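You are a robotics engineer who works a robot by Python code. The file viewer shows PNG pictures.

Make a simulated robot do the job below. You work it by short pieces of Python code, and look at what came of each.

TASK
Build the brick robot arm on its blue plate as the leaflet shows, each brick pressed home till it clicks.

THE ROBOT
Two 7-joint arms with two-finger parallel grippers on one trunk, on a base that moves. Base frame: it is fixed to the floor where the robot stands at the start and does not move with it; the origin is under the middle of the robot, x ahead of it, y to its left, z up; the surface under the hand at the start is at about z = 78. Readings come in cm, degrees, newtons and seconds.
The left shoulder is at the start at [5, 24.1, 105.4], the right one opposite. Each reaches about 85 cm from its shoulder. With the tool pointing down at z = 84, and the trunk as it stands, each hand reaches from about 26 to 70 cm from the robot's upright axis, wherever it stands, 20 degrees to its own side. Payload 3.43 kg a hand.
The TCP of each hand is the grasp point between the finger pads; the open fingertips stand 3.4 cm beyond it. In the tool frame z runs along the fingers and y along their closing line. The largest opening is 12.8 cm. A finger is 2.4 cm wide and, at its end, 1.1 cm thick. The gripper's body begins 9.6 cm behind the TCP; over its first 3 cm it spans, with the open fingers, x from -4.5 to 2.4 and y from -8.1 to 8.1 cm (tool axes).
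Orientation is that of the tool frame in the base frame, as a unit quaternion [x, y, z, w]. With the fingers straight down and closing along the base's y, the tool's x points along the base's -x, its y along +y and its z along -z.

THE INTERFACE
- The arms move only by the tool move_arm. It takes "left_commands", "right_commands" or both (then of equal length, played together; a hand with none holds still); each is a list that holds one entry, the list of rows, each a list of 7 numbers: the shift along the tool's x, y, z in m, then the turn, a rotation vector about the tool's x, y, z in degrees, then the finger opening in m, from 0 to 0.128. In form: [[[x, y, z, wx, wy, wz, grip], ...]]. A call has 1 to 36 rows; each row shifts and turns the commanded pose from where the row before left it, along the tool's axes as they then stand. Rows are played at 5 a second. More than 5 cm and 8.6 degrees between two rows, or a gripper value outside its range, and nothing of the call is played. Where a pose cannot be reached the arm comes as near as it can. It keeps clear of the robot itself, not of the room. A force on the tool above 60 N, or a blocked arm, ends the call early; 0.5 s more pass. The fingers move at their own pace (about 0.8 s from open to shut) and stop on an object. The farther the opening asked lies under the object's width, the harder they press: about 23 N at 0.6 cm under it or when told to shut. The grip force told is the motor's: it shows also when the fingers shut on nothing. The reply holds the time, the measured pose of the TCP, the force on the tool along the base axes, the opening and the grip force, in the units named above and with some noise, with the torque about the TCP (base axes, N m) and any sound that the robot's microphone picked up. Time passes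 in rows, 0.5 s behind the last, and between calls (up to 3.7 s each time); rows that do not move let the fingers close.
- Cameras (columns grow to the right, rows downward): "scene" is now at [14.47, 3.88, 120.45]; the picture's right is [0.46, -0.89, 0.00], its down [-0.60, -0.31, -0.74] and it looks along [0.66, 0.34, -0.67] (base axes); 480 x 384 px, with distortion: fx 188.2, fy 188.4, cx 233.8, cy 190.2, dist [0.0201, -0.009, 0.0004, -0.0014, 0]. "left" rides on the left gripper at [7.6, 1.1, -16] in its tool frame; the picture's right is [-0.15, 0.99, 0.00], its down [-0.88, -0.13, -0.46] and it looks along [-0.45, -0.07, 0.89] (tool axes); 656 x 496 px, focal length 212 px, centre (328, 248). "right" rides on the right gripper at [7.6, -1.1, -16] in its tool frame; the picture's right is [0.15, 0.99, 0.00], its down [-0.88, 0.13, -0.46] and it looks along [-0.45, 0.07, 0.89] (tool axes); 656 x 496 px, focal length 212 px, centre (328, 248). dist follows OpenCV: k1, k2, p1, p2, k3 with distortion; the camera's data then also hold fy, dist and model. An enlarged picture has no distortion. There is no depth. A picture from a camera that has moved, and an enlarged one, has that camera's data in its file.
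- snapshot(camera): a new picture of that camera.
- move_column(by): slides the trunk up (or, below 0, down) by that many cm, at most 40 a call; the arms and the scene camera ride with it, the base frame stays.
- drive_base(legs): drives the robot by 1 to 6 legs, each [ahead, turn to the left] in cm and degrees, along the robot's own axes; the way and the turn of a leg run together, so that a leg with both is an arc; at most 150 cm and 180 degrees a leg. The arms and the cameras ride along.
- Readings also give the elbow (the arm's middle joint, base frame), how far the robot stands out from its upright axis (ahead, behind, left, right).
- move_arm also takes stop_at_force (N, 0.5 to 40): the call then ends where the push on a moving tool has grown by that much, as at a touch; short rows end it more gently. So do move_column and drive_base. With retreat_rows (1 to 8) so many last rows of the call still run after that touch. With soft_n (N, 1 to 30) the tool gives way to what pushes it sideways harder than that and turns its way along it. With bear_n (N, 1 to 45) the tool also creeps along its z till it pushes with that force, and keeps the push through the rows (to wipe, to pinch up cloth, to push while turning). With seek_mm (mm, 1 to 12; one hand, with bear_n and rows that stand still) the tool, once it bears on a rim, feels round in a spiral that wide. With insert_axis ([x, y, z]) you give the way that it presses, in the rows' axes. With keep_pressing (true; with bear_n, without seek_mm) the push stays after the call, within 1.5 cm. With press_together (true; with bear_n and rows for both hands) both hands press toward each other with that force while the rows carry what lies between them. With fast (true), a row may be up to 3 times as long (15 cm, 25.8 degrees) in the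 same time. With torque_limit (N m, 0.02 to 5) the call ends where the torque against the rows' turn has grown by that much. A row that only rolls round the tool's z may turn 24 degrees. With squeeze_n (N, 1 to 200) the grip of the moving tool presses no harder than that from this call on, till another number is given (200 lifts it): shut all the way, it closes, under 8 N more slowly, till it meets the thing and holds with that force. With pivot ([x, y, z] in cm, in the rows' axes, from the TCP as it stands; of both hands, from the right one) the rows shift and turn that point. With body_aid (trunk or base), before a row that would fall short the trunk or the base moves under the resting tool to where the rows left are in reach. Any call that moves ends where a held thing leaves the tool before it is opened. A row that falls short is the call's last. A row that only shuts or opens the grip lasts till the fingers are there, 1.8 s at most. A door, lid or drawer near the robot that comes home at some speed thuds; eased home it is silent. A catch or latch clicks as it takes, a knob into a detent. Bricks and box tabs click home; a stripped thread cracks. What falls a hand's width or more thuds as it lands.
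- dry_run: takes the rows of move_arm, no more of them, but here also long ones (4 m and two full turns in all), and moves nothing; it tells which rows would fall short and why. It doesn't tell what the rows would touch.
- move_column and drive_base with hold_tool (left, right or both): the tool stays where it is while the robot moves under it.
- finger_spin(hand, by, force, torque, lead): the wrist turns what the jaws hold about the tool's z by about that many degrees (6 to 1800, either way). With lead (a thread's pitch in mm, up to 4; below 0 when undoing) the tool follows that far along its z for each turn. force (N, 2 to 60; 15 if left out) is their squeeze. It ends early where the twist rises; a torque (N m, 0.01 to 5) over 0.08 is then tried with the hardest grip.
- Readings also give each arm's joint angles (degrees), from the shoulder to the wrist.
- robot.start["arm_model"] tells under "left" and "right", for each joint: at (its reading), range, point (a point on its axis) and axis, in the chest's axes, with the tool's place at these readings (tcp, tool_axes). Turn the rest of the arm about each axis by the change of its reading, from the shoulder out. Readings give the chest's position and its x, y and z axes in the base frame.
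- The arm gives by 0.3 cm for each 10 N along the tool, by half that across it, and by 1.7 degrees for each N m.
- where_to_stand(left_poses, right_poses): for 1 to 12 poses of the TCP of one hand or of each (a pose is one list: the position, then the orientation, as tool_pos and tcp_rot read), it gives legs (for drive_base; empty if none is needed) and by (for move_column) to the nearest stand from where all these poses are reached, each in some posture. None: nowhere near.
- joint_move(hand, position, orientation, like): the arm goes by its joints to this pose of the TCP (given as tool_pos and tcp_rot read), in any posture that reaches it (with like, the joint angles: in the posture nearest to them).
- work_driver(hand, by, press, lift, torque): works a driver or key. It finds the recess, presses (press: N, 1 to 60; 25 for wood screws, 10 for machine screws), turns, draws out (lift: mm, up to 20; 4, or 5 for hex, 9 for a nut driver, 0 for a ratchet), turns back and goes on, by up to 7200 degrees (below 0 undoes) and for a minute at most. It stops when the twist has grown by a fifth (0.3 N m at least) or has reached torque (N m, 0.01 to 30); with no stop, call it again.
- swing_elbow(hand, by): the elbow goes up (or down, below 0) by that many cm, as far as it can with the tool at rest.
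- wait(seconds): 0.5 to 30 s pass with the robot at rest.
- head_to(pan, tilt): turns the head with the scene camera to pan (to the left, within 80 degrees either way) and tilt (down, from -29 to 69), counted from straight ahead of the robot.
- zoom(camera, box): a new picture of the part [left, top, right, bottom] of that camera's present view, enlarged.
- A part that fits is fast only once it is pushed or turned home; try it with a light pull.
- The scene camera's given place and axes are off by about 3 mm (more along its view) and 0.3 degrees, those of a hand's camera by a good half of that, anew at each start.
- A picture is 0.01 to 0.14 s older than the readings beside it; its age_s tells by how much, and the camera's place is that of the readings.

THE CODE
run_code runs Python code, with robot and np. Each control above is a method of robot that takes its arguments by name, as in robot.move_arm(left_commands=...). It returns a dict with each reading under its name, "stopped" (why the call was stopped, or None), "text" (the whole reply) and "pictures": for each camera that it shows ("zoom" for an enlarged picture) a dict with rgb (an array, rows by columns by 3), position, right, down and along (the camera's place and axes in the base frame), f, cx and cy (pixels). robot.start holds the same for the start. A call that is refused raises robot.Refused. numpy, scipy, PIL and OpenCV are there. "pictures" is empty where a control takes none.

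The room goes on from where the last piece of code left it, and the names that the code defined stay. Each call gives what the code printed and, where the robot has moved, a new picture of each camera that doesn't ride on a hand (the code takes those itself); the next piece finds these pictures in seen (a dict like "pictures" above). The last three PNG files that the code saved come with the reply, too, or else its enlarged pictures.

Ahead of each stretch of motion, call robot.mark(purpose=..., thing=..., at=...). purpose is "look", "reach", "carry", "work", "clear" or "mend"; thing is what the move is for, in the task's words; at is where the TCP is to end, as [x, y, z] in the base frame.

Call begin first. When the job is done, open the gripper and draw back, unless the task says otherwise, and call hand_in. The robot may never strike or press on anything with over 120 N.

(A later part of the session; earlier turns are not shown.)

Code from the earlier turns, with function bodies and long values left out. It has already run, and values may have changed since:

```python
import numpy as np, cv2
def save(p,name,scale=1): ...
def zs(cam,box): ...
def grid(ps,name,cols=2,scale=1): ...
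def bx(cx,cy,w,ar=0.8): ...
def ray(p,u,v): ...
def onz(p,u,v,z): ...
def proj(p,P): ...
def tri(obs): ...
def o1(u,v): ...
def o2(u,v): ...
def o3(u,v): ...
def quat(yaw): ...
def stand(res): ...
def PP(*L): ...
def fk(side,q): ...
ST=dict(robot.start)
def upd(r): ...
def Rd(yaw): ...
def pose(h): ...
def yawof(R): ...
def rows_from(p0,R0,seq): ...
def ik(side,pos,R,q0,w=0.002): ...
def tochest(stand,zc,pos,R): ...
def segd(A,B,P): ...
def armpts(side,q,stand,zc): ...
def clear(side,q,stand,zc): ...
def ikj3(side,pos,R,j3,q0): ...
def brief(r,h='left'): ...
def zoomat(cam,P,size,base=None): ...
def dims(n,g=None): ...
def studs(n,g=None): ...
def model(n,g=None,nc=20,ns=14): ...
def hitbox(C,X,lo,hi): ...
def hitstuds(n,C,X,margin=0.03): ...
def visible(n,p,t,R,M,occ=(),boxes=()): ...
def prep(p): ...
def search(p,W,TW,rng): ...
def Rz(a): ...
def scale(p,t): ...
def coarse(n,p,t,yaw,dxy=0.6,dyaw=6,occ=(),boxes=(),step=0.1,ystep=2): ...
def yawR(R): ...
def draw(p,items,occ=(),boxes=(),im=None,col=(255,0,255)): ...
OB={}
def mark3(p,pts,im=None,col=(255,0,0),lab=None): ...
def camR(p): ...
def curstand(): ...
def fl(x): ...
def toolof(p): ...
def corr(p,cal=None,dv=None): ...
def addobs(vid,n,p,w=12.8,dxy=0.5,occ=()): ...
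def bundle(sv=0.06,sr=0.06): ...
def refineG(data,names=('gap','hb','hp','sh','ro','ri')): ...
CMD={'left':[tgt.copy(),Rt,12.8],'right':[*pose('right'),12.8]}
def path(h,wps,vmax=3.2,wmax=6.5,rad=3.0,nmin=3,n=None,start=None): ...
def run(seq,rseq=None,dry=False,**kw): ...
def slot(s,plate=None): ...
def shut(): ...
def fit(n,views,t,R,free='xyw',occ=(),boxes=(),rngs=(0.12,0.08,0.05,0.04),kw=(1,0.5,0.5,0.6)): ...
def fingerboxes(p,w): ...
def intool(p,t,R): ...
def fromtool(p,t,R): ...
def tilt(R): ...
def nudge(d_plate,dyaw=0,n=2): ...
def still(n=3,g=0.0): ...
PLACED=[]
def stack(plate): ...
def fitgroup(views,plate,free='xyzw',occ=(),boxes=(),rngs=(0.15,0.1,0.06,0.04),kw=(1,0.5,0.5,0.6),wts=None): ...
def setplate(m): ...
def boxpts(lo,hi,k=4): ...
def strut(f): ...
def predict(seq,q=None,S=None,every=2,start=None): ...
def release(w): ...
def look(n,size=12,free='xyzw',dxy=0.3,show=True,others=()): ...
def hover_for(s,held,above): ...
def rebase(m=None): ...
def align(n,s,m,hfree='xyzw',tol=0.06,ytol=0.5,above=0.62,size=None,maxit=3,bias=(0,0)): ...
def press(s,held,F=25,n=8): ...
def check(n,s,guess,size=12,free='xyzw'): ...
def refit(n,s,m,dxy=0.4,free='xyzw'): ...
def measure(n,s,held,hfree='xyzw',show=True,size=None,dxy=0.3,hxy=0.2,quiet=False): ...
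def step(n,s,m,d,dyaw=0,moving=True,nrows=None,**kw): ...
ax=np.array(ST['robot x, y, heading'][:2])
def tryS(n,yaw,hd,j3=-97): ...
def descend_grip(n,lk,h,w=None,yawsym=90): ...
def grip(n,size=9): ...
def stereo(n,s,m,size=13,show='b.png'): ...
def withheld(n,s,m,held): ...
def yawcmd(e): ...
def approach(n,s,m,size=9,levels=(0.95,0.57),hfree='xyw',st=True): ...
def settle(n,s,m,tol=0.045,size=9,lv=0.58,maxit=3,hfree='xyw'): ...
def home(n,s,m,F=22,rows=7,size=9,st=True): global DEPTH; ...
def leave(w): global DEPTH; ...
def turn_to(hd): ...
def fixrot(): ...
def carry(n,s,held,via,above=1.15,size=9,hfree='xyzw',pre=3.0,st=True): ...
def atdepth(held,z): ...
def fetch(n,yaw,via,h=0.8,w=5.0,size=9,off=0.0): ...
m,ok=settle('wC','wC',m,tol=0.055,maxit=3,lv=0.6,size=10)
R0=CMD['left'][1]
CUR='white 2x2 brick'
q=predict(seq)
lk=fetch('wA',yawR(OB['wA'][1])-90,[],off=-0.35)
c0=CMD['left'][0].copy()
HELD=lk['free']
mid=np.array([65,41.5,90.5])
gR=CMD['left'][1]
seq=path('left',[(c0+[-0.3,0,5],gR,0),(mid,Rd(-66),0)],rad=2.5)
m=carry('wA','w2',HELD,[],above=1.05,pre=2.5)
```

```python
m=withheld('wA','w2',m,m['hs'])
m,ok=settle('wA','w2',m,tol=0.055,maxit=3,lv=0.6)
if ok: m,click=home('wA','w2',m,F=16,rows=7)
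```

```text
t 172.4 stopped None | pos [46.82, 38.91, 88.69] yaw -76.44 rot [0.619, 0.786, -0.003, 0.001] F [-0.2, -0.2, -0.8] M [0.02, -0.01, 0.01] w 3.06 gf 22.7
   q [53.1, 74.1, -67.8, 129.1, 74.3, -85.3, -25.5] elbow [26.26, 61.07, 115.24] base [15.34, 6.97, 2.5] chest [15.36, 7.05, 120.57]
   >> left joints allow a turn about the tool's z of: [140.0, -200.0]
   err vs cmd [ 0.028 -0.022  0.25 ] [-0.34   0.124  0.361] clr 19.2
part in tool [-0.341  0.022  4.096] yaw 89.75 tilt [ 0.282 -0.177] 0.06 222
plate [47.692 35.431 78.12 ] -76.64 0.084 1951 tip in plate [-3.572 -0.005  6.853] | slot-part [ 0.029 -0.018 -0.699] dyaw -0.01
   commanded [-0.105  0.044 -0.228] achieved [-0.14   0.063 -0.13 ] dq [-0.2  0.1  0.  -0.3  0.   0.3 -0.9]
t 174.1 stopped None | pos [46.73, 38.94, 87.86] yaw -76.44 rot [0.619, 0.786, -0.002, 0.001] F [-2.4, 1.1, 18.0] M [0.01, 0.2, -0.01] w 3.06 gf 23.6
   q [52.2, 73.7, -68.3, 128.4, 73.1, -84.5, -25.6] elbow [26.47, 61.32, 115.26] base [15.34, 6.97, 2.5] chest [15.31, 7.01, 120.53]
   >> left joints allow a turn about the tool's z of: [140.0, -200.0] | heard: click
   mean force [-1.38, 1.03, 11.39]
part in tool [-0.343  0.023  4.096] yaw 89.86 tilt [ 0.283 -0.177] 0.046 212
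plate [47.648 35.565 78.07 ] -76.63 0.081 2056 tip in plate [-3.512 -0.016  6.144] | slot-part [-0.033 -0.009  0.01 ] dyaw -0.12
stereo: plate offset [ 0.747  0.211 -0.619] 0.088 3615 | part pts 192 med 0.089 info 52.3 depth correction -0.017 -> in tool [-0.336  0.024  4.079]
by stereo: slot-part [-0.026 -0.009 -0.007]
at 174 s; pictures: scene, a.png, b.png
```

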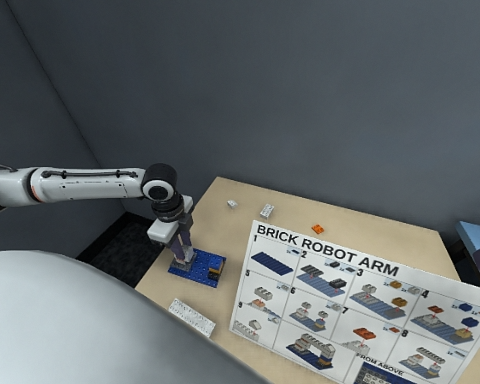

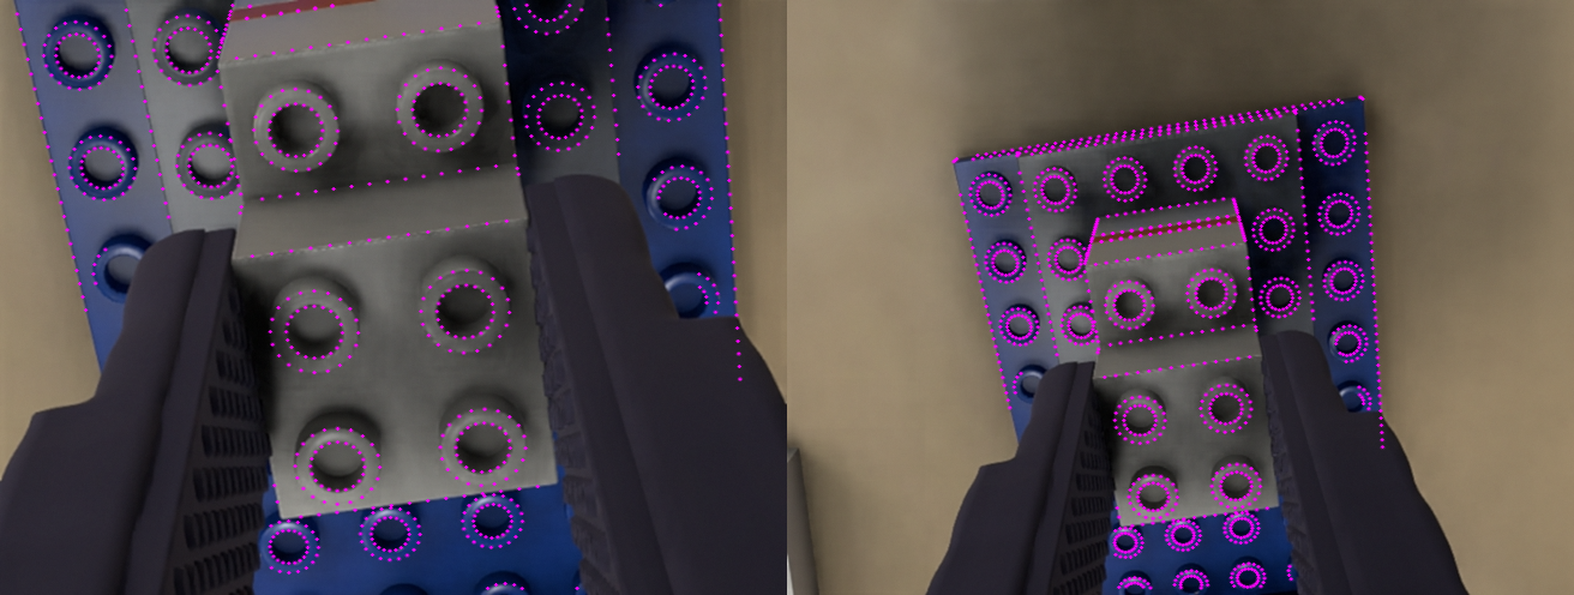

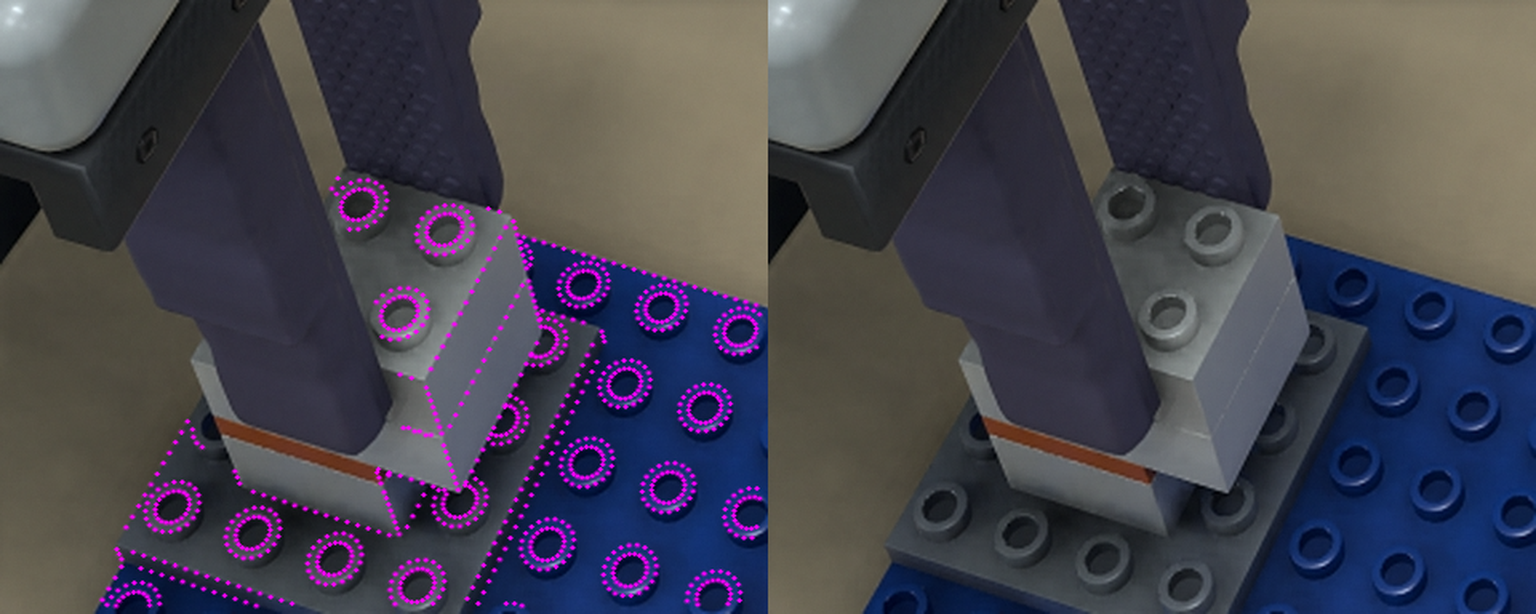

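```python
PLACED.append(('wA','w2'))
c0=leave(4.8); R0=CMD['left'][1]
CUR='white 2x2 brick'; mid=np.array([68,27,90.5]); g=OB['wD'][0]; gy=yawR(OB['wD'][1])-90
robot.mark(purpose='reach',thing=CUR,at=fl(np.r_[g[:2],82.2]))
seq=path('left',[(c0+[0,0,3.3],R0,4.8),([60,34,91],Rd(-82),5),(mid,Rd(-88),5)],rad=3); print(len(seq)); q=predict(seq); predict([(mid,Rd(-88),5)],q=q,S=(*ax,-25))
r=run(seq)
r=turn_to(-25); rebase(); fixrot()
e=np.r_[g[:2],82.2]
seq=path('left',[([71,10,89],Rd(-96),5),(e+[0,0,4.5],Rd(gy),5),(e,Rd(gy),5)],rad=3)
predict(seq)
S,zc=curstand()
for j3 in(-85,-100,-115):
    q,_=ikj3('left',*tochest(S,zc,CMD['left'][0],CMD['left'][1]),j3,np.array(ST['left_joint angles'])); print(j3,q.round(0),armpts('left',q,S,zc)[1].round(1)); predict(seq,q=q)
```

```text
t 175.8 stopped None | pos [46.78, 39.05, 87.94] yaw -76.44 rot [0.619, 0.786, -0.003, 0.001] F [-0.6, 0.0, 0.0] M [0.02, 0.01, 0.01] w 4.77 gf 0.1
   q [52.3, 73.7, -68.2, 128.5, 73.2, -84.6, -25.6] elbow [26.47, 61.32, 115.26] base [15.34, 6.97, 2.5] chest [15.21, 7.21, 120.62]
   >> left joints allow a turn about the tool's z of: [140.0, -200.0]
12
  min clearance upper-arm axis 27.8, forearm axis 17.4, hand surface 8.1 end q [ 71.  30. -71.  79.  72. -95. -44.] elbow [ 45.  46. 112.]
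  min clearance upper-arm axis 26.2, forearm axis 18.9, hand surface 9.0 end q [ 63.  78. -71. 110.  82. -84. -32.] elbow [ 50.  51. 117.]
t 178.6 stopped None | pos [68.06, 27.26, 90.66] yaw -87.73 rot [0.693, 0.721, 0.0, 0.001] F [0.3, -0.7, 0.1] M [0.03, 0.01, 0.03] w 4.95 gf 0.1
   q [70.0, 29.4, -70.1, 79.2, 71.1, -95.8, -44.7] elbow [44.9, 46.67, 111.64] base [15.34, 6.97, 2.5] chest [15.34, 7.17, 120.75]
   >> left joints allow a turn about the tool's z of: [130.0, -230.0]
   err vs cmd [0.06 0.26 0.16] [-0.08  -0.082  0.269] clr 16.9
t 183.5 stopped None | pos [68.15, 27.13, 90.76] yaw -87.73 rot [0.693, 0.721, 0.001, 0.004] F [1.0, -0.3, 1.2] M [-0.02, -0.01, 0.0] w 4.95 gf 0.2
   q [53.5, 76.8, -60.5, 109.2, 80.4, -86.5, -32.4] elbow [49.14, 50.76, 116.36] base [15.53, 7.15, -24.6] chest [15.34, 7.18, 120.75]
   tool vs cmd [0.15 0.13 0.26] [-0.236 -0.409  0.269] right [38.59, -30.02, 118.48]
  min clearance upper-arm axis 7.4, forearm axis 7.4, hand surface 6.0 end q [ 62.  23. -72.  75.  64. -88. -27.] elbow [ 58.  26. 108.]
-85 [ 75.  78. -85. 109.  84. -82. -32.] [ 49.9  50.7 118.7]
  min clearance upper-arm axis 10.6, forearm axis 10.5, hand surface 6.0 end q [ 72.  25. -90.  75.  76. -79. -24.] elbow [ 60.  26. 112.]
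-100 [  88.   78. -100.  109.   86.  -79.  -31.] [ 50.1  50.6 120.2]
  min clearance upper-arm axis 12.5, forearm axis 11.5, hand surface 6.0 end q [  79.   24. -100.   75.   84.  -73.  -23.] elbow [ 60.  25. 115.]
-115 [ 101.   77. -115.  109.   88.  -76.  -31.] [ 50.4  50.4 121.7]
  min clearance upper-arm axis 14.3, forearm axis 11.8, hand surface 6.0 end q [  85.   23. -111.   75.   91.  -67.  -22.] elbow [ 61.  24. 118.]
at 184 s; pictures: scene
```

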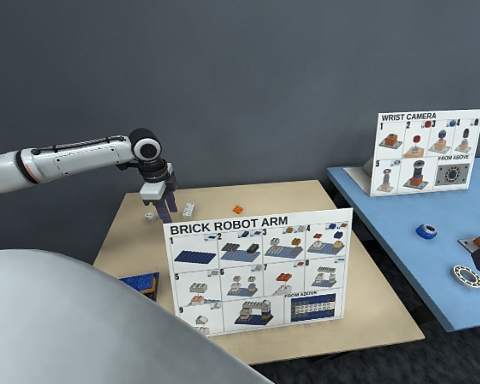

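```python
r=upd(robot.swing_elbow(hand='left',by=5)); brief(r); rebase()
seq=path('left',[([71,10,89.5],Rd(-96),5),(e+[0.3,1,5.5],Rd(gy),5),(e+[0,0,2.6],Rd(gy),5)],rad=3)
q=predict(seq); print(run(seq,dry=True))
if ST['left_joint angles'][2]<-98:
    r=run(seq); lk=look('wD',9,dxy=0.5); rebase(lk); OB['wD']=(lk['t'],lk['R']); predict([(e,Rd(gy),5)])
```

```text
t 185.2 stopped None | pos [68.15, 27.13, 90.76] yaw -87.73 rot [0.693, 0.721, 0.001, 0.004] F [-0.4, 0.6, -0.1] M [0.01, 0.0, 0.0] w 4.95 gf 0.0
   q [96.9, 77.6, -109.9, 109.2, 86.9, -76.8, -31.3] elbow [50.33, 50.32, 121.17] base [15.53, 7.15, -24.6] chest [15.33, 7.17, 120.75]
  min clearance upper-arm axis 14.9, forearm axis 12.6, hand surface 5.8 end q [  86.   25. -106.   78.   90.  -71.  -22.] elbow [ 61.  25. 118.]
every row is in reach
t 188.3 stopped None | pos [68.72, -2.19, 84.82] yaw -99.66 rot [0.764, 0.645, 0.0, 0.001] F [-0.2, -0.7, 0.1] M [-0.02, 0.01, 0.0] w 4.95 gf 0.1
   q [86.2, 25.0, -107.1, 77.9, 90.5, -71.1, -21.5] elbow [60.91, 25.2, 118.2] base [15.53, 7.15, -24.6] chest [15.34, 7.07, 120.67]
   >> left joints allow a turn about the tool's z of: [150.0, -190.0]
   err vs cmd [0.078 0.023 0.02 ] [-0.088 -0.074  0.285] clr 12.1
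tool by pic [68.806 -2.049 84.902] -99.52
  z fixed wD [68.517 -2.021 78.015] -10.17 0.054 271 in tool [-0.009 -0.293  6.887] yaw 89.35
  z free  wD [68.515 -2.026 78.002] -10.18 0.056 271 in tool [-0.014 -0.294  6.9  ] yaw 89.34
  min clearance upper-arm axis 13.8, forearm axis 11.8, hand surface 7.7 end q [  83.   24. -108.   75.   89.  -69.  -22.] elbow [ 61.  25. 117.]
at 188 s; pictures: scene, a.png
```

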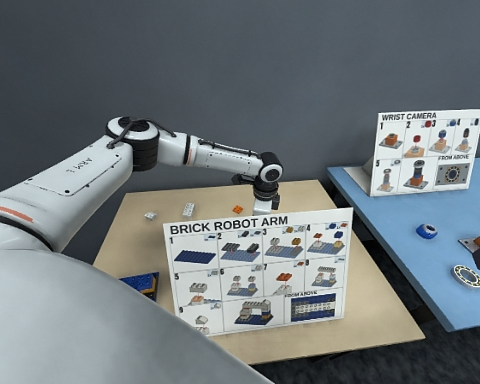

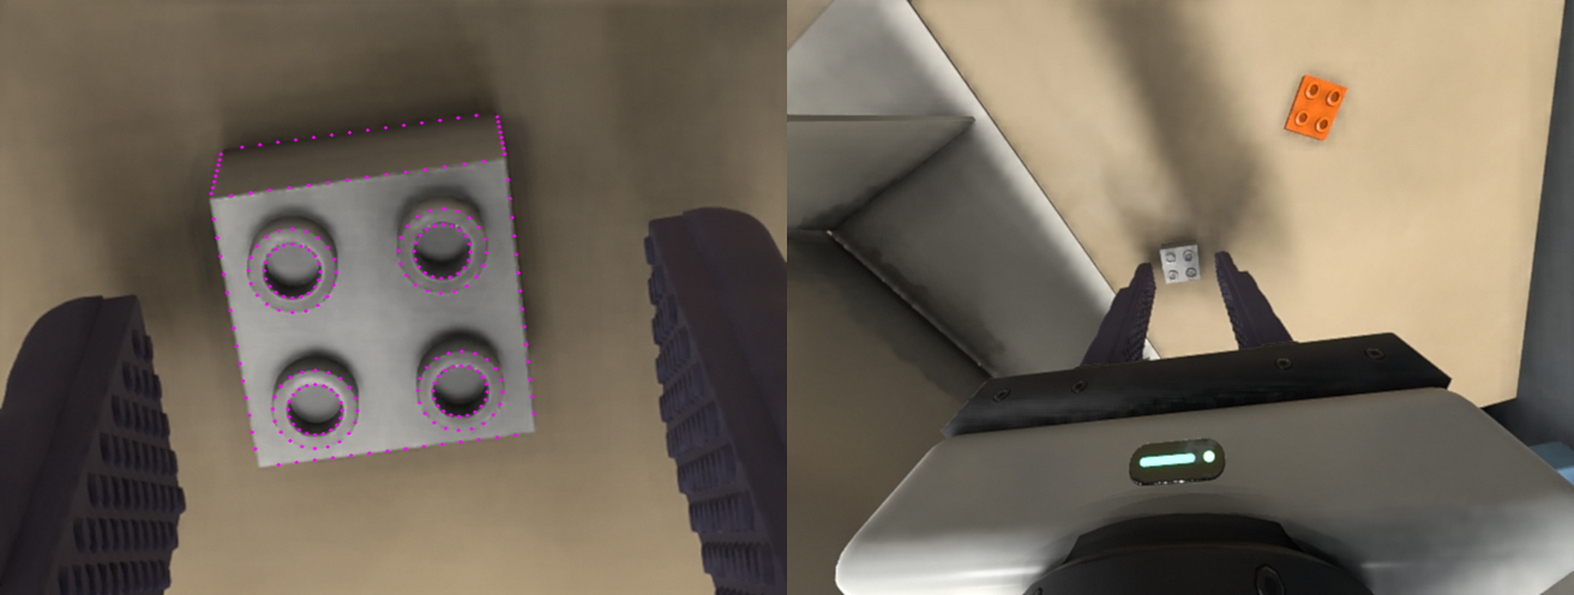

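```python
r=descend_grip('wD',lk,0.8); lk=grip('wD')
if 2.9<ST['left_width']<3.3:
    c0=CMD['left'][0].copy(); HELD=((lk['free'][0]+lk['fixed'][0])/2,lk['free'][1]); gR=CMD['left'][1]; mid=np.array([66,28,91.])
    robot.mark(purpose='carry',thing=CUR,at=fl(slot('w3')[0]+[0,0,4.1]))
    seq=path('left',[(c0+[0.4,1,5.5],gR,0),([71,12,89.5],Rd(-96),0),(mid,Rd(-86),0)],rad=3.5,vmax=3.0); predict(seq); r=run(seq)
    r=turn_to(3); rebase(); fixrot()
    m=carry('wD','w3',HELD,[],above=1.1,pre=2.5)
```

```text
t 189.6 stopped None | pos [68.41, -2.02, 82.04] yaw -99.98 rot [0.766, 0.643, 0.001, 0.0] F [-0.8, 0.0, 0.4] M [-0.01, 0.03, -0.01] w 4.95 gf 0.1
   q [83.2, 24.2, -107.6, 76.2, 88.6, -68.7, -22.0] elbow [60.66, 24.74, 116.92] base [15.53, 7.15, -24.6] chest [15.33, 7.07, 120.67]
   >> left joints allow a turn about the tool's z of: [150.0, -190.0]
   err vs cmd [-0.042  0.056 -0.112] [ 0.073 -0.088  0.611] clr 11.7
t 190.7 stopped None | pos [68.41, -2.02, 82.03] yaw -100.39 rot [0.768, 0.64, 0.0, 0.0] F [-0.9, -0.5, -0.3] M [0.01, -0.06, -0.02] w 3.05 gf 22.9
   q [83.1, 24.2, -107.6, 76.2, 88.6, -68.7, -22.4] elbow [60.72, 24.74, 116.41] base [15.53, 7.15, -24.6] chest [15.33, 7.07, 120.67]
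   >> left joints allow a turn about the tool's z of: [150.0, -190.0]
   err vs cmd [-0.042  0.056 -0.122] [-0.  -0.   0.2] clr 11.7
tool by pic [68.699 -2.134 82.193] -100.36
  z fixed wD [68.703 -2.206 78.015] -10.15 0.078 230 in tool [-0.063  0.014  4.178] yaw 90.21
  z free  wD [68.721 -2.147 78.158] -10.22 0.044 224 in tool [-0.001  0.021  4.034] yaw 90.14
  min clearance upper-arm axis 14.2, forearm axis 12.1, hand surface 6.0 end q [  97.   81. -109.  114.   86.  -78.  -28.] elbow [ 49.  52. 121.]
t 194.1 stopped None | pos [65.74, 28.07, 90.83] yaw -85.70 rot [0.68, 0.733, 0.001, -0.002] F [-0.1, 0.4, 0.2] M [0.01, 0.04, -0.02] w 3.05 gf 23.0
   q [93.6, 81.3, -106.7, 114.1, 85.1, -78.1, -27.7] elbow [48.7, 51.67, 121.04] base [15.53, 7.15, -24.6] chest [15.27, 7.15, 121.16]
   >> left joints allow a turn about the tool's z of: [140.0, -200.0]
   err vs cmd [-0.26  0.07 -0.17] [0.24  0.089 0.296] clr 15.2
t 198.9 stopped None | pos [65.83, 28.38, 90.71] yaw -85.22 rot [0.677, 0.736, -0.001, 0.0] F [0.4, 0.5, -0.5] M [0.0, -0.03, 0.0] w 3.05 gf 23.0
   q [92.4, 34.2, -105.3, 86.2, 93.1, -76.2, -37.2] elbow [44.82, 48.88, 121.31] base [15.49, 6.99, 2.8] chest [15.3, 7.05, 120.83]
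   tool vs cmd [-0.17  0.38 -0.29] [-0.084  0.078  0.782] right [53.11, -14.87, 118.64]
9
  min clearance upper-arm axis 32.9, forearm axis 13.0, hand surface 4.6 end q [  94.   53. -110.  127.   81.  -75.   -5.] elbow [ 38.  56. 121.]
t 201.0 stopped None | pos [48.9, 29.22, 89.73] yaw -76.93 rot [0.622, 0.783, -0.001, 0.0] F [0.5, -0.2, -0.6] M [-0.02, -0.03, 0.0] w 3.05 gf 22.6
   q [94.4, 52.7, -110.7, 126.8, 81.8, -74.6, -5.5] elbow [37.92, 56.19, 121.44] base [15.49, 6.99, 2.8] chest [15.34, 7.2, 120.67]
   >> left joints allow a turn about the tool's z of: [160.0, -180.0]
   err vs cmd [-0.204 -0.146  0.109] [-0.09   0.071 -0.155] clr 9.3
part in tool [0.018 0.018 3.983] yaw 90.08 tilt [0.1   0.031] 0.043 230
plate [47.807 35.533 78.072] -76.64 0.103 2895 tip in plate [ 6.334 -0.303  7.977] | slot-part [ 0.084  0.285 -1.294] dyaw 0.18
stereo: plate offset [ 0.686  0.3   -0.64 ] 0.092 3015 | part pts 120 med 0.055 info 22.3 depth correction 0.008 -> in tool [0.015 0.018 3.991]
by stereo: slot-part [ 0.081  0.286 -1.286]
at 201 s; pictures: scene, a.png, b.png
```

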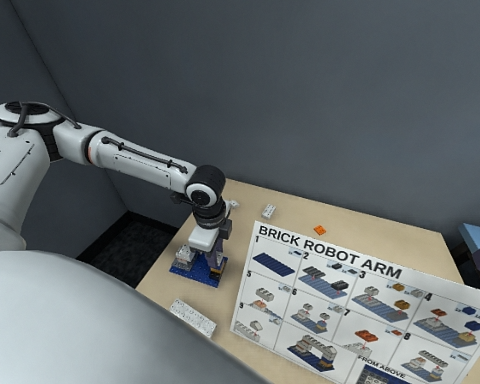

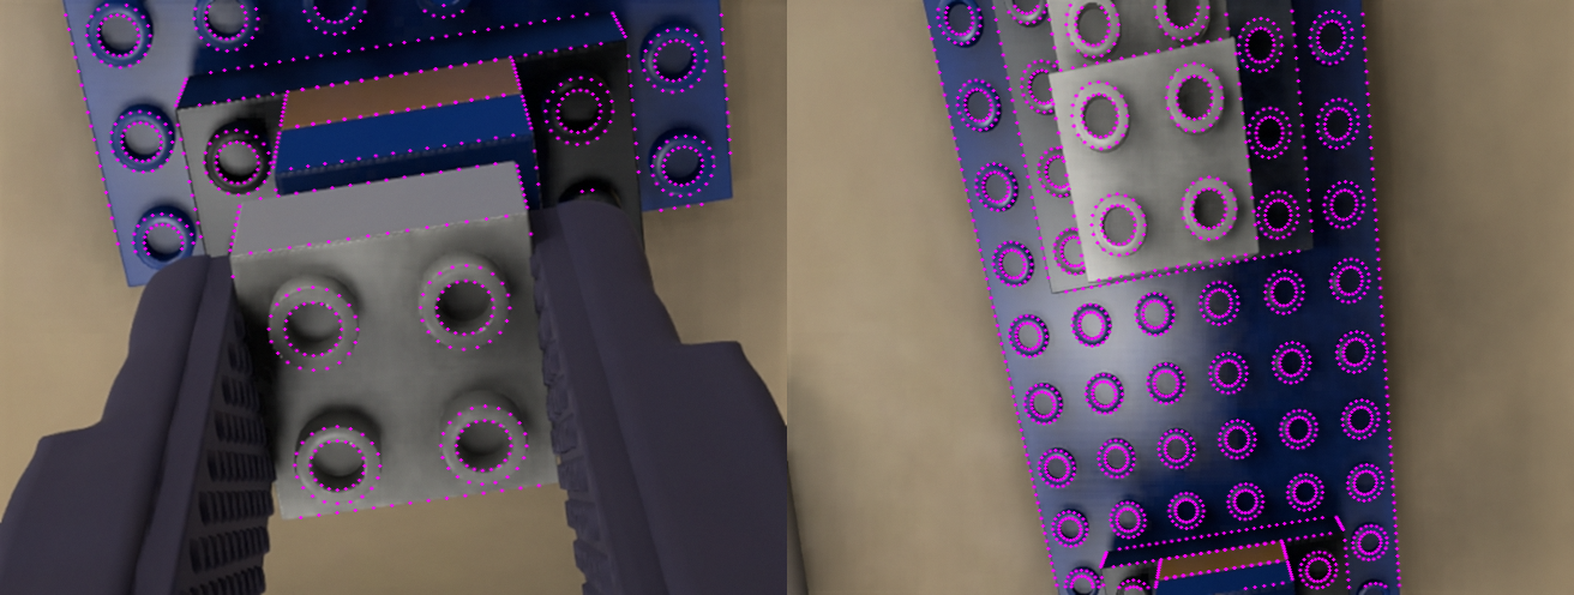

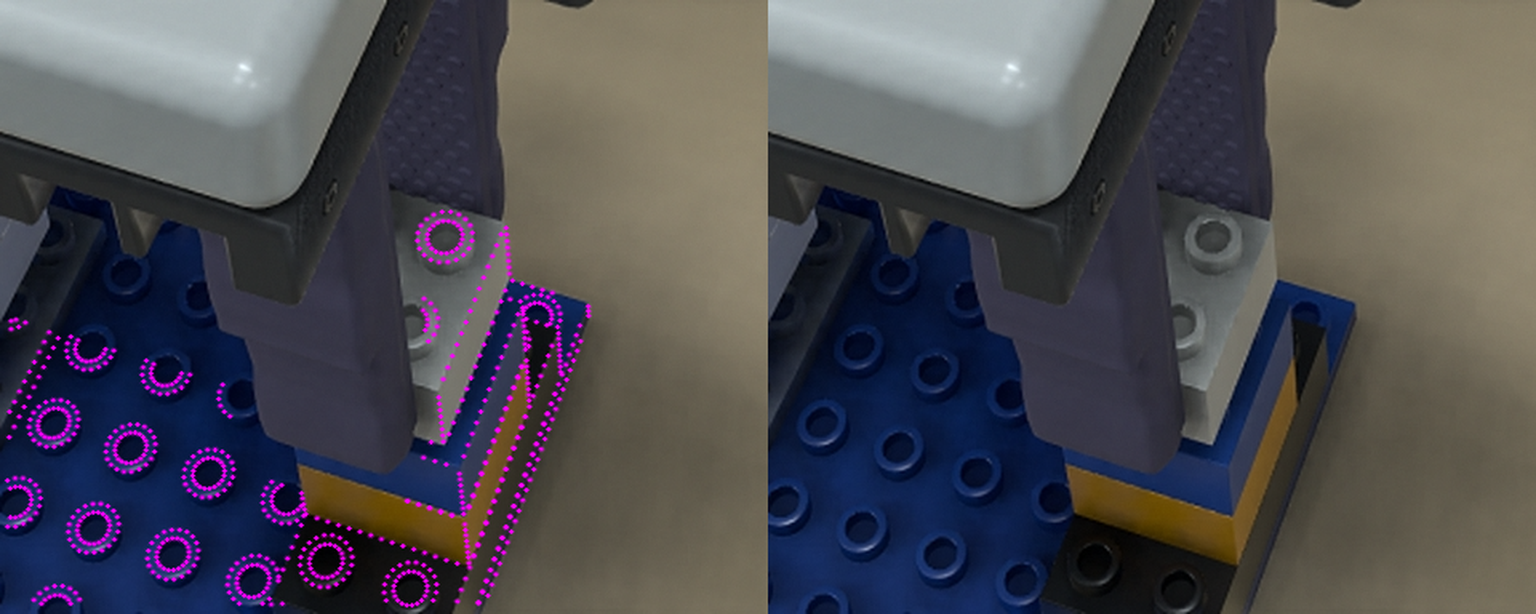

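```python
_fg=fitgroup
def fitgroup(views,plate,free='xyzuvw',**k):
    if free=='xyzw': free='xyzuvw'
    return _fg(views,plate,free=free,**k)
m=measure('wD','w3',m['held'],size=9,hfree='xyzw'); print('tilt',tilt(m['plate'][1]))
h,_=stereo('wD','w3',m); m=withheld('wD','w3',m,h); print(m['d'])
m,ok=settle('wD','w3',m,tol=0.055,maxit=3,lv=0.6)
if ok: m,click=home('wD','w3',m,F=18,rows=6)
```

```text
part in tool [0.019 0.019 3.993] yaw 90.09 tilt [0.1   0.031] 0.042 229
plate [47.802 35.542 78.092] -76.63 0.085 2917 tip in plate [ 6.318 -0.323  7.976] | slot-part [ 0.099  0.304 -1.283] dyaw 0.18
tilt [ 0.198 -0.137]
stereo: plate offset [ 0.693  0.308 -0.684] 0.085 3020 | part pts 120 med 0.062 info 22.5 depth correction 0.021 -> in tool [0.011 0.019 4.014]
[ 0.091  0.305 -1.262]
t 202.1 stopped None | pos [49.26, 29.29, 89.18] yaw -76.35 rot [0.618, 0.786, -0.002, 0.0] F [-1.2, -0.1, 0.0] M [0.04, -0.04, 0.02] w 3.05 gf 23.2
   q [93.5, 52.3, -110.9, 125.7, 81.0, -74.0, -5.5] elbow [38.12, 55.97, 121.27] base [15.49, 6.99, 2.8] chest [15.34, 7.2, 120.67]
   >> left joints allow a turn about the tool's z of: [160.0, -180.0]
   err vs cmd [0.001 0.043 0.102] [-0.18   0.142  0.418] clr 9.3
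part in tool [0.006 0.022 4.014] yaw 90.11 tilt [0.1   0.031] 0.054 228
plate [47.612 35.555 78.171] -76.64 0.081 2886 tip in plate [6.367 0.085 7.334] | slot-part [ 0.037 -0.108 -0.62 ] dyaw -0.24
   commanded [ 0.091  0.305 -0.662] achieved [ 0.049  0.409 -0.641] dq [-0.9 -0.4 -0.2 -1.1 -0.8  0.6  0. ]
t 202.5 stopped None | pos [49.25, 29.27, 89.17] yaw -76.35 rot [0.618, 0.786, -0.002, 0.0] F [0.5, 0.1, -0.6] M [0.0, -0.02, 0.01] w 3.05 gf 23.2
   q [93.5, 52.2, -110.9, 125.7, 81.0, -74.0, -5.5] elbow [38.12, 55.97, 121.27] base [15.49, 6.99, 2.8] chest [15.34, 7.19, 120.67]
   >> left joints allow a turn about the tool's z of: [160.0, -180.0]
   err vs cmd [ 0.118 -0.002 -0.015] [-0.18   0.142  0.418] clr 9.2
part in tool [0.008 0.021 4.014] yaw 90.08 tilt [0.1   0.031] 0.046 231
plate [47.629 35.561 78.179] -76.69 0.083 2885 tip in plate [6.381 0.053 7.325] | slot-part [ 0.026 -0.074 -0.611] dyaw -0.24
   commanded [ 0.037 -0.108  0.   ] achieved [ 0.013 -0.032 -0.009] dq [ 0.  -0.1  0.   0.   0.   0.   0. ]
t 203.0 stopped None | pos [49.21, 29.4, 89.0] yaw -76.35 rot [0.618, 0.786, -0.001, -0.001] F [-1.4, 0.5, -0.6] M [-0.03, 0.01, 0.03] w 3.05 gf 22.5
   q [93.3, 52.2, -111.0, 125.8, 80.8, -73.9, -5.2] elbow [38.39, 56.07, 121.18] base [15.49, 6.99, 2.8] chest [15.34, 7.19, 120.67]
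   >> left joints allow a turn about the tool's z of: [160.0, -180.0]
   err vs cmd [ 0.061  0.128 -0.179] [-0.019  0.161  0.418] clr 9.2
part in tool [0.013 0.02  4.014] yaw 90.04 tilt [0.1   0.031] 0.046 231
plate [47.802 35.492 78.041] -76.61 0.085 2897 tip in plate [ 6.41  -0.043  7.219] | slot-part [ 0.002  0.023 -0.505] dyaw -0.23
   commanded [ 0.026 -0.074  0.   ] achieved [ 0.029 -0.096 -0.106] dq [-0.2  0.  -0.1  0.1 -0.2  0.1  0.3]
t 204.4 stopped None | pos [49.13, 29.24, 88.48] yaw -76.51 rot [0.619, 0.785, 0.0, 0.0] F [-2.6, 3.1, 18.1] M [0.1, 0.14, -0.01] w 3.05 gf 22.7
   q [92.5, 51.8, -111.2, 125.3, 79.9, -73.6, -5.1] elbow [38.05, 55.72, 120.61] base [15.49, 6.99, 2.8] chest [15.19, 7.14, 120.59]
   >> left joints allow a turn about the tool's z of: [170.0, -180.0] | heard: click
   mean force [-1.75, 2.12, 12.47]
part in tool [0.006 0.022 4.014] yaw 90.06 tilt [0.1   0.031] 0.052 230
plate [47.71  35.52  78.091] -76.74 0.084 2905 tip in plate [ 6.423 -0.023  6.679] | slot-part [-0.017  0.     0.035] dyaw -0.16
stereo: plate offset [ 0.762  0.284 -0.672] 0.107 2944 | part pts 120 med 0.067 info 23.1 depth correction -0.045 -> in tool [0.023 0.024 3.968]
by stereo: slot-part [ 0.    -0.001 -0.01 ]
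at 204 s; pictures: scene, a.png, b.png
```

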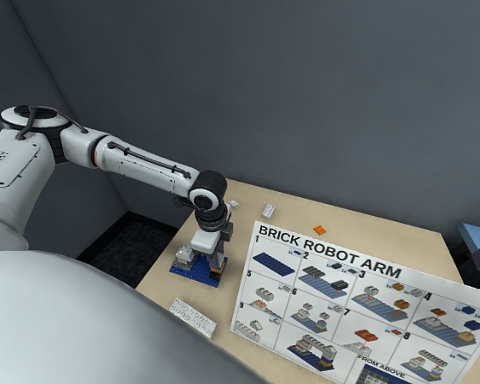

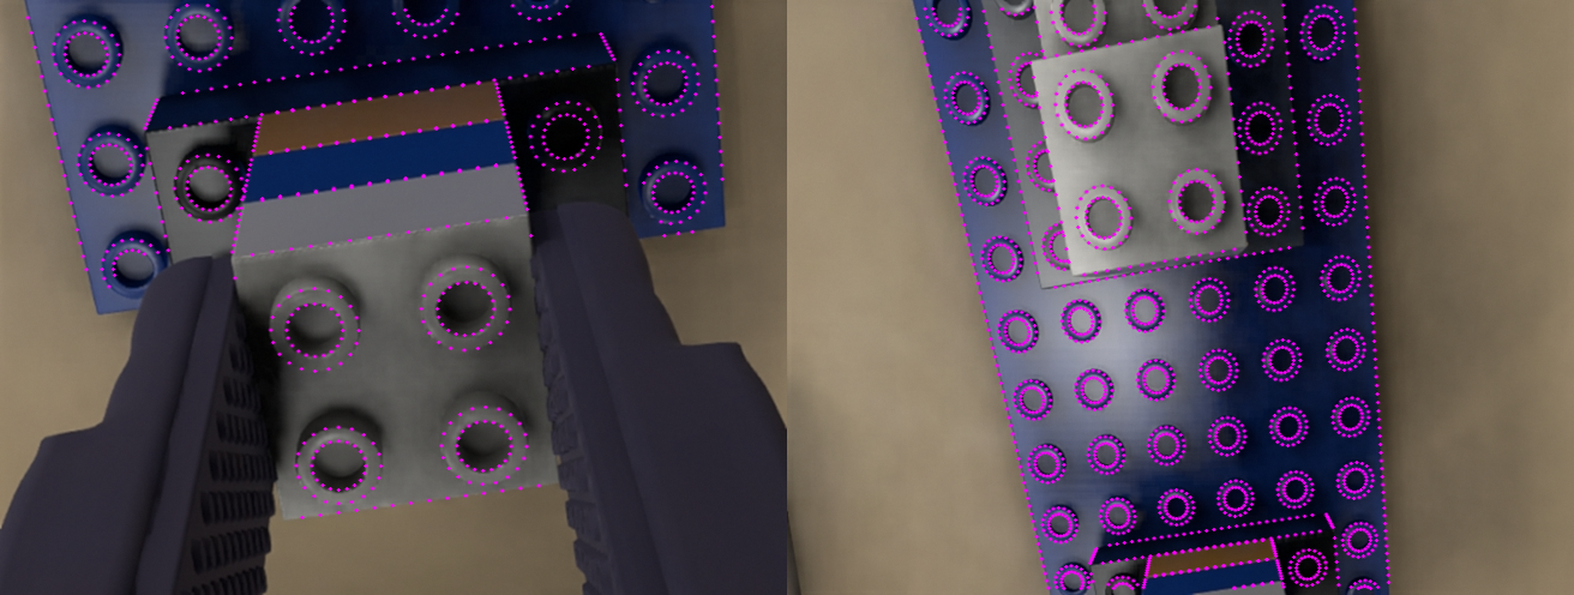

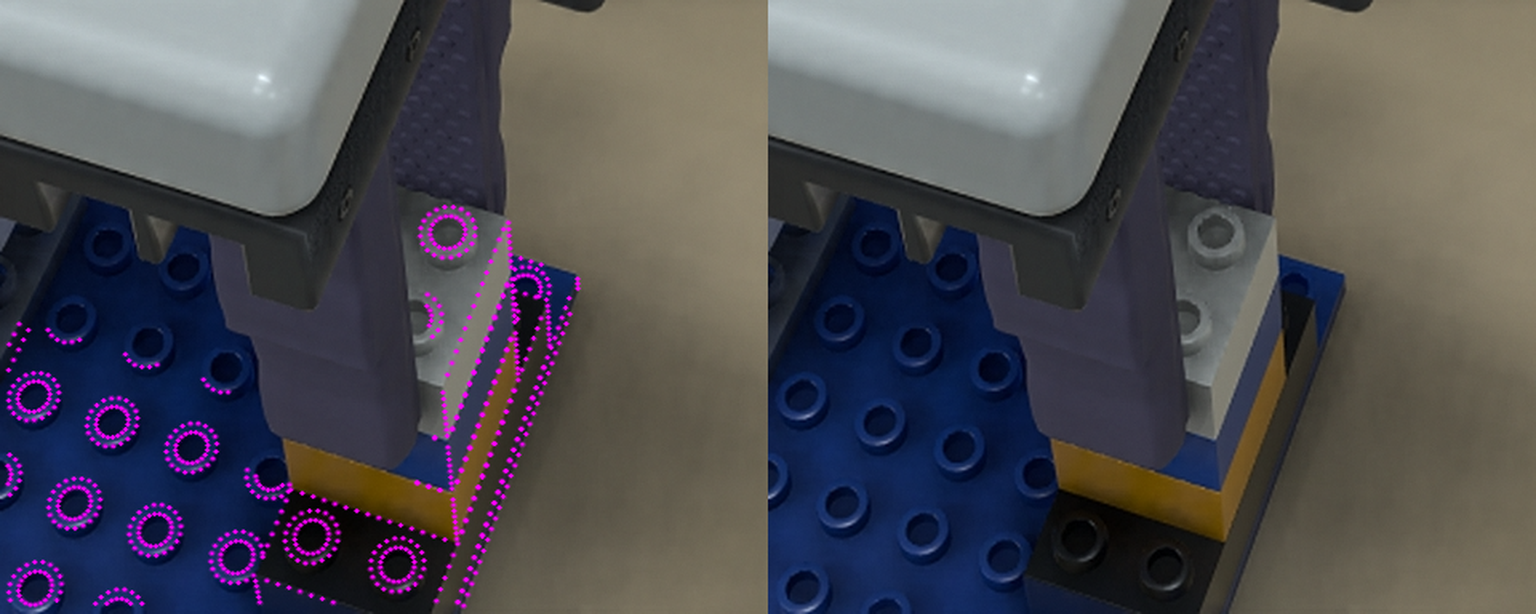

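```python
PLACED.append(('wD','w3'))
c0=leave(4.8); R0=CMD['left'][1]
CUR='orange 2x2 plate'; mid=np.array([67,23,91.5]); g=OB['o2'][0]; gR=Rd(yawR(OB['o2'][1]))
robot.mark(purpose='reach',thing=CUR,at=fl(np.r_[g[:2],81.6]))
seq=path('left',[(c0+[0,0.2,3.3],R0,4.8),([59,28.5,92],Rd(-74),5),(mid,Rd(-66),5)],rad=3); print(len(seq)); q=predict(seq); predict([(mid,Rd(-66),5)],q=q,S=(*ax,-25))
r=run(seq)
r=turn_to(-25); rebase(); fixrot()
e=np.r_[g[:2],83.6]+gR.apply([0.35,0,0])
seq=path('left',[(e+[-1,1.2,4.0],gR,5),(e,gR,5)],rad=3)
q=predict(seq); predict([(e-[0,0,2],gR,5)],q=q); dr=run(seq,dry=True); print(dr)
if 'every row' in dr and ST['left_joint angles'][2]<-92:
    r=run(seq); lk=look('o2',8,dxy=0.5); rebase(lk); OB['o2']=(lk['t'],lk['R'])
```

```text
t 205.4 stopped None | pos [49.19, 29.28, 88.36] yaw -76.44 rot [0.619, 0.786, -0.001, 0.0] F [0.2, -1.1, 0.2] M [-0.01, 0.03, 0.02] w 4.77 gf 0.1
   q [92.3, 52.0, -111.1, 125.3, 79.9, -73.4, -5.3] elbow [38.03, 55.99, 120.7] base [15.49, 6.99, 2.8] chest [15.22, 7.15, 120.76]
   >> left joints allow a turn about the tool's z of: [160.0, -180.0]
10
  min clearance upper-arm axis 29.5, forearm axis 12.3, hand surface 3.7 end q [  92.   26. -104.   81.   94.  -78.  -15.] elbow [ 47.  45. 121.]
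  min clearance upper-arm axis 26.1, forearm axis 17.7, hand surface 6.9 end q [  95.   73. -106.  112.   87.  -79.   -2.] elbow [ 52.  49. 121.]
t 208.0 stopped None | pos [67.04, 23.1, 91.58] yaw -66.17 rot [0.546, 0.838, -0.001, -0.002] F [0.6, -1.0, -0.2] M [0.02, -0.02, 0.02] w 4.98 gf 0.0
   q [90.5, 25.6, -101.9, 80.3, 92.6, -78.7, -15.0] elbow [47.11, 44.67, 120.96] base [15.49, 6.99, 2.8] chest [15.24, 7.07, 121.28]
   >> left joints allow a turn about the tool's z of: [150.0, -190.0]
   err vs cmd [0.04 0.1  0.08] [ 0.029  0.255 -0.173] clr 14.5
t 212.8 stopped None | pos [66.85, 23.25, 91.57] yaw -65.82 rot [0.543, 0.839, -0.001, 0.002] F [0.0, -0.2, 0.2] M [0.01, 0.01, -0.01] w 4.98 gf 0.0
   q [90.7, 72.5, -102.7, 111.5, 85.6, -78.4, -2.1] elbow [52.03, 48.76, 121.3] base [15.22, 7.14, -24.7] chest [15.37, 6.94, 121.5]
   tool vs cmd [-0.15  0.25  0.07] [-0.221 -0.13   0.178] right [38.58, -29.95, 118.45]
  min clearance upper-arm axis 13.7, forearm axis 14.7, hand surface 7.2 end q [  79.   26. -100.   50.   92.  -73.   17.] elbow [ 61.  26. 116.]
  min clearance upper-arm axis 12.7, forearm axis 13.6, hand surface 15.9 end q [  77.   25. -100.   47.   92.  -71.   16.] elbow [ 60.  25. 115.]
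every row is in reach
t 215.4 stopped None | pos [81.13, 5.81, 83.69] yaw -31.94 rot [0.275, 0.961, -0.001, 0.002] F [-0.3, 0.2, -0.3] M [-0.01, 0.03, 0.02] w 4.98 gf 0.2
   q [80.1, 26.0, -99.2, 50.0, 91.8, -73.6, 16.8] elbow [60.49, 26.13, 115.63] base [15.22, 7.14, -24.7] chest [15.36, 7.02, 120.94]
   >> left joints allow a turn about the tool's z of: [190.0, -150.0]
   err vs cmd [0.177 0.086 0.09 ] [-0.173 -0.189  0.07 ] clr 13.4
tool by pic [81.146  5.603 83.744] -32.01
  z fixed o2 [81.104  5.658 78.015] -31.93 0.05 265 in tool [0.095 0.043 5.728] yaw 0.08
  z free  o2 [81.121  5.646 77.955] -31.94 0.034 265 in tool [0.075 0.042 5.788] yaw 0.08
at 215 s; pictures: scene, a.png
```

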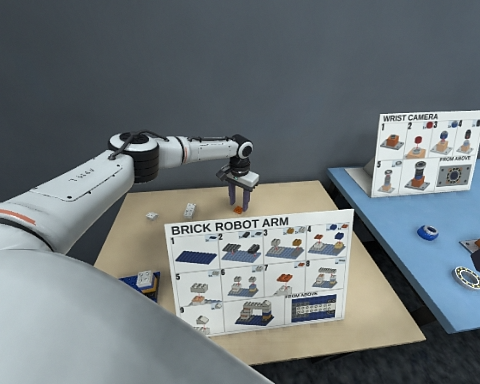

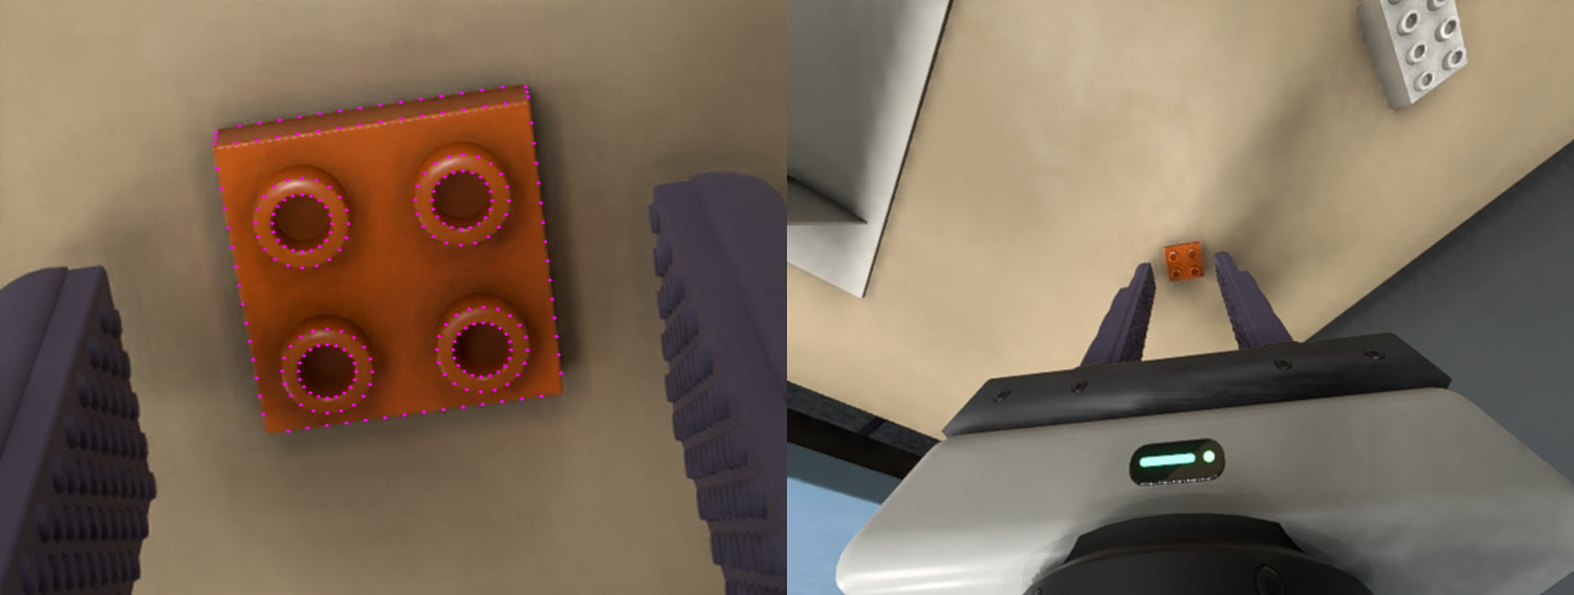

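```python
for k in('fixed','free'): lk[k]=(lk[k][0]+[0.3,0,0],lk[k][1])
r=descend_grip('o2',lk,0.22); lk=look('o2',8)
if 3.44<(lk['fixed'][0][2]+lk['free'][0][2])/2<3.74:
    lk=grip('o2',8)
    if 2.9<ST['left_width']<3.3:
        c0=CMD['left'][0].copy(); HELD=((lk['free'][0]+lk['fixed'][0])/2,lk['free'][1]); gR=CMD['left'][1]; mid=np.array([63,31,91.5])
        robot.mark(purpose='carry',thing=CUR,at=fl(slot('ob')[0]+[0,0,3.6]))
        seq=path('left',[(c0+[-0.5,0.6,5],gR,0),([71,21,90],Rd(-58),0),(mid,Rd(-72),0)],rad=3.5,vmax=3.0); q=predict(seq); predict(seq[-1:],q=q,S=(*ax,14)); r=run(seq)
        r=turn_to(14); rebase(); fixrot()
        m=carry('o2','ob',HELD,[],above=1.1,pre=2.2)
```

```text
t 216.5 stopped None | pos [80.6, 5.91, 81.51] yaw -31.94 rot [0.275, 0.961, -0.001, 0.003] F [1.0, 0.0, 1.0] M [-0.03, 0.02, -0.03] w 4.98 gf 0.0
   q [77.7, 25.8, -99.1, 49.2, 90.9, -71.5, 16.6] elbow [60.1, 25.82, 114.34] base [15.22, 7.14, -24.7] chest [15.37, 7.01, 120.94]
   >> left joints allow a turn about the tool's z of: [180.0, -150.0]
   err vs cmd [-0.224 -0.02  -0.054] [-0.205 -0.299  0.07 ] clr 12.5
tool by pic [80.723  5.93  81.568] -32.0
  z fixed o2 [81.015  5.675 78.015] -31.97 0.046 264 in tool [-0.361 -0.055  3.555] yaw 0.04
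  z free  o2 [81.017  5.673 78.008] -31.96 0.046 264 in tool [-0.364 -0.055  3.562] yaw 0.04
t 217.7 stopped None | pos [80.61, 5.92, 81.52] yaw -31.94 rot [0.275, 0.961, -0.001, 0.003] F [0.3, -0.7, -1.1] M [-0.04, 0.02, -0.05] w 3.09 gf 22.9
   q [77.7, 25.8, -99.1, 49.3, 90.9, -71.5, 16.6] elbow [60.1, 25.82, 114.34] base [15.22, 7.14, -24.7] chest [15.36, 7.01, 120.94]
   >> left joints allow a turn about the tool's z of: [180.0, -150.0]
   err vs cmd [-0.214 -0.01  -0.044] [-0.205 -0.299  0.07 ] clr 12.5
tool by pic [80.729  5.951 81.57 ] -31.99
  z fixed o2 [81.078  5.758 78.015] -31.6 0.041 221 in tool [-0.376  0.026  3.557] yaw 0.39
  z free  o2 [81.096  5.745 77.961] -31.58 0.031 222 in tool [-0.397  0.024  3.611] yaw 0.41
  min clearance upper-arm axis 13.2, forearm axis 14.2, hand surface 7.0 end q [  89.   90. -101.  120.   84.  -80.  -16.] elbow [ 45.  54. 121.]
  min clearance upper-arm axis 34.8, forearm axis 18.1, hand surface 7.3 end q [ 87.  25. -96.  81.  88. -82. -29.] elbow [ 40.  50. 119.]
t 221.1 stopped None | pos [63.08, 31.23, 91.38] yaw -71.93 rot [0.587, 0.809, -0.001, 0.001] F [0.2, -0.3, -0.1] M [0.01, 0.0, 0.03] w 3.09 gf 23.2
   q [89.6, 89.8, -101.0, 120.0, 84.4, -79.9, -16.8] elbow [44.58, 54.27, 120.41] base [15.22, 7.14, -24.7] chest [15.26, 7.16, 120.71]
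   >> left joints allow a turn about the tool's z of: [150.0, -180.0]
   err vs cmd [ 0.08  0.23 -0.12] [-0.16  -0.025  0.072] clr 15.0
t 227.3 stopped None | pos [62.82, 31.45, 91.3] yaw -71.20 rot [0.582, 0.813, 0.0, 0.002] F [-0.4, 0.2, -0.4] M [0.01, -0.01, -0.03] w 3.09 gf 23.0
   q [88.9, 24.3, -98.4, 80.5, 90.6, -81.0, -29.8] elbow [39.35, 49.5, 119.65] base [15.07, 6.9, 14.8] chest [15.29, 7.13, 120.46]
   tool vs cmd [-0.18  0.45 -0.2 ] [-0.135 -0.185  0.805] right [56.8, -6.92, 118.56]
9
  min clearance upper-arm axis 35.8, forearm axis 18.0, hand surface 7.5 end q [  90.   55. -102.  119.   84.  -79.  -27.] elbow [ 26.  60. 120.]
t 229.5 stopped None | pos [46.99, 39.0, 90.52] yaw -77.34 rot [0.625, 0.781, -0.001, 0.0] F [-0.1, 0.3, 0.5] M [0.02, -0.04, -0.04] w 3.09 gf 23.3
   q [88.5, 55.7, -101.2, 119.1, 83.3, -79.4, -28.0] elbow [26.3, 60.09, 119.81] base [15.07, 6.9, 14.8] chest [15.33, 7.18, 120.58]
   >> left joints allow a turn about the tool's z of: [140.0, -200.0]
   err vs cmd [ 0.124 -0.006  0.141] [-0.09   0.071 -0.187] clr 19.6
part in tool [-0.375  0.02   3.566] yaw 0.33 tilt [ 0.363 -0.082] 0.047 221
plate [47.985 35.476 78.079] -76.51 0.093 2080 tip in plate [-3.629 -0.007  8.743] | slot-part [ 0.054 -0.009 -1.2  ] dyaw 0.37
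stereo: plate offset [ 0.446  0.422 -0.627] 0.111 3694 | part pts 165 med 0.121 info 53.8 depth correction -0.056 -> in tool [-0.353  0.023  3.51 ]
by stereo: slot-part [ 0.077 -0.011 -1.256]
at 230 s; pictures: scene, a.png, b.png
```

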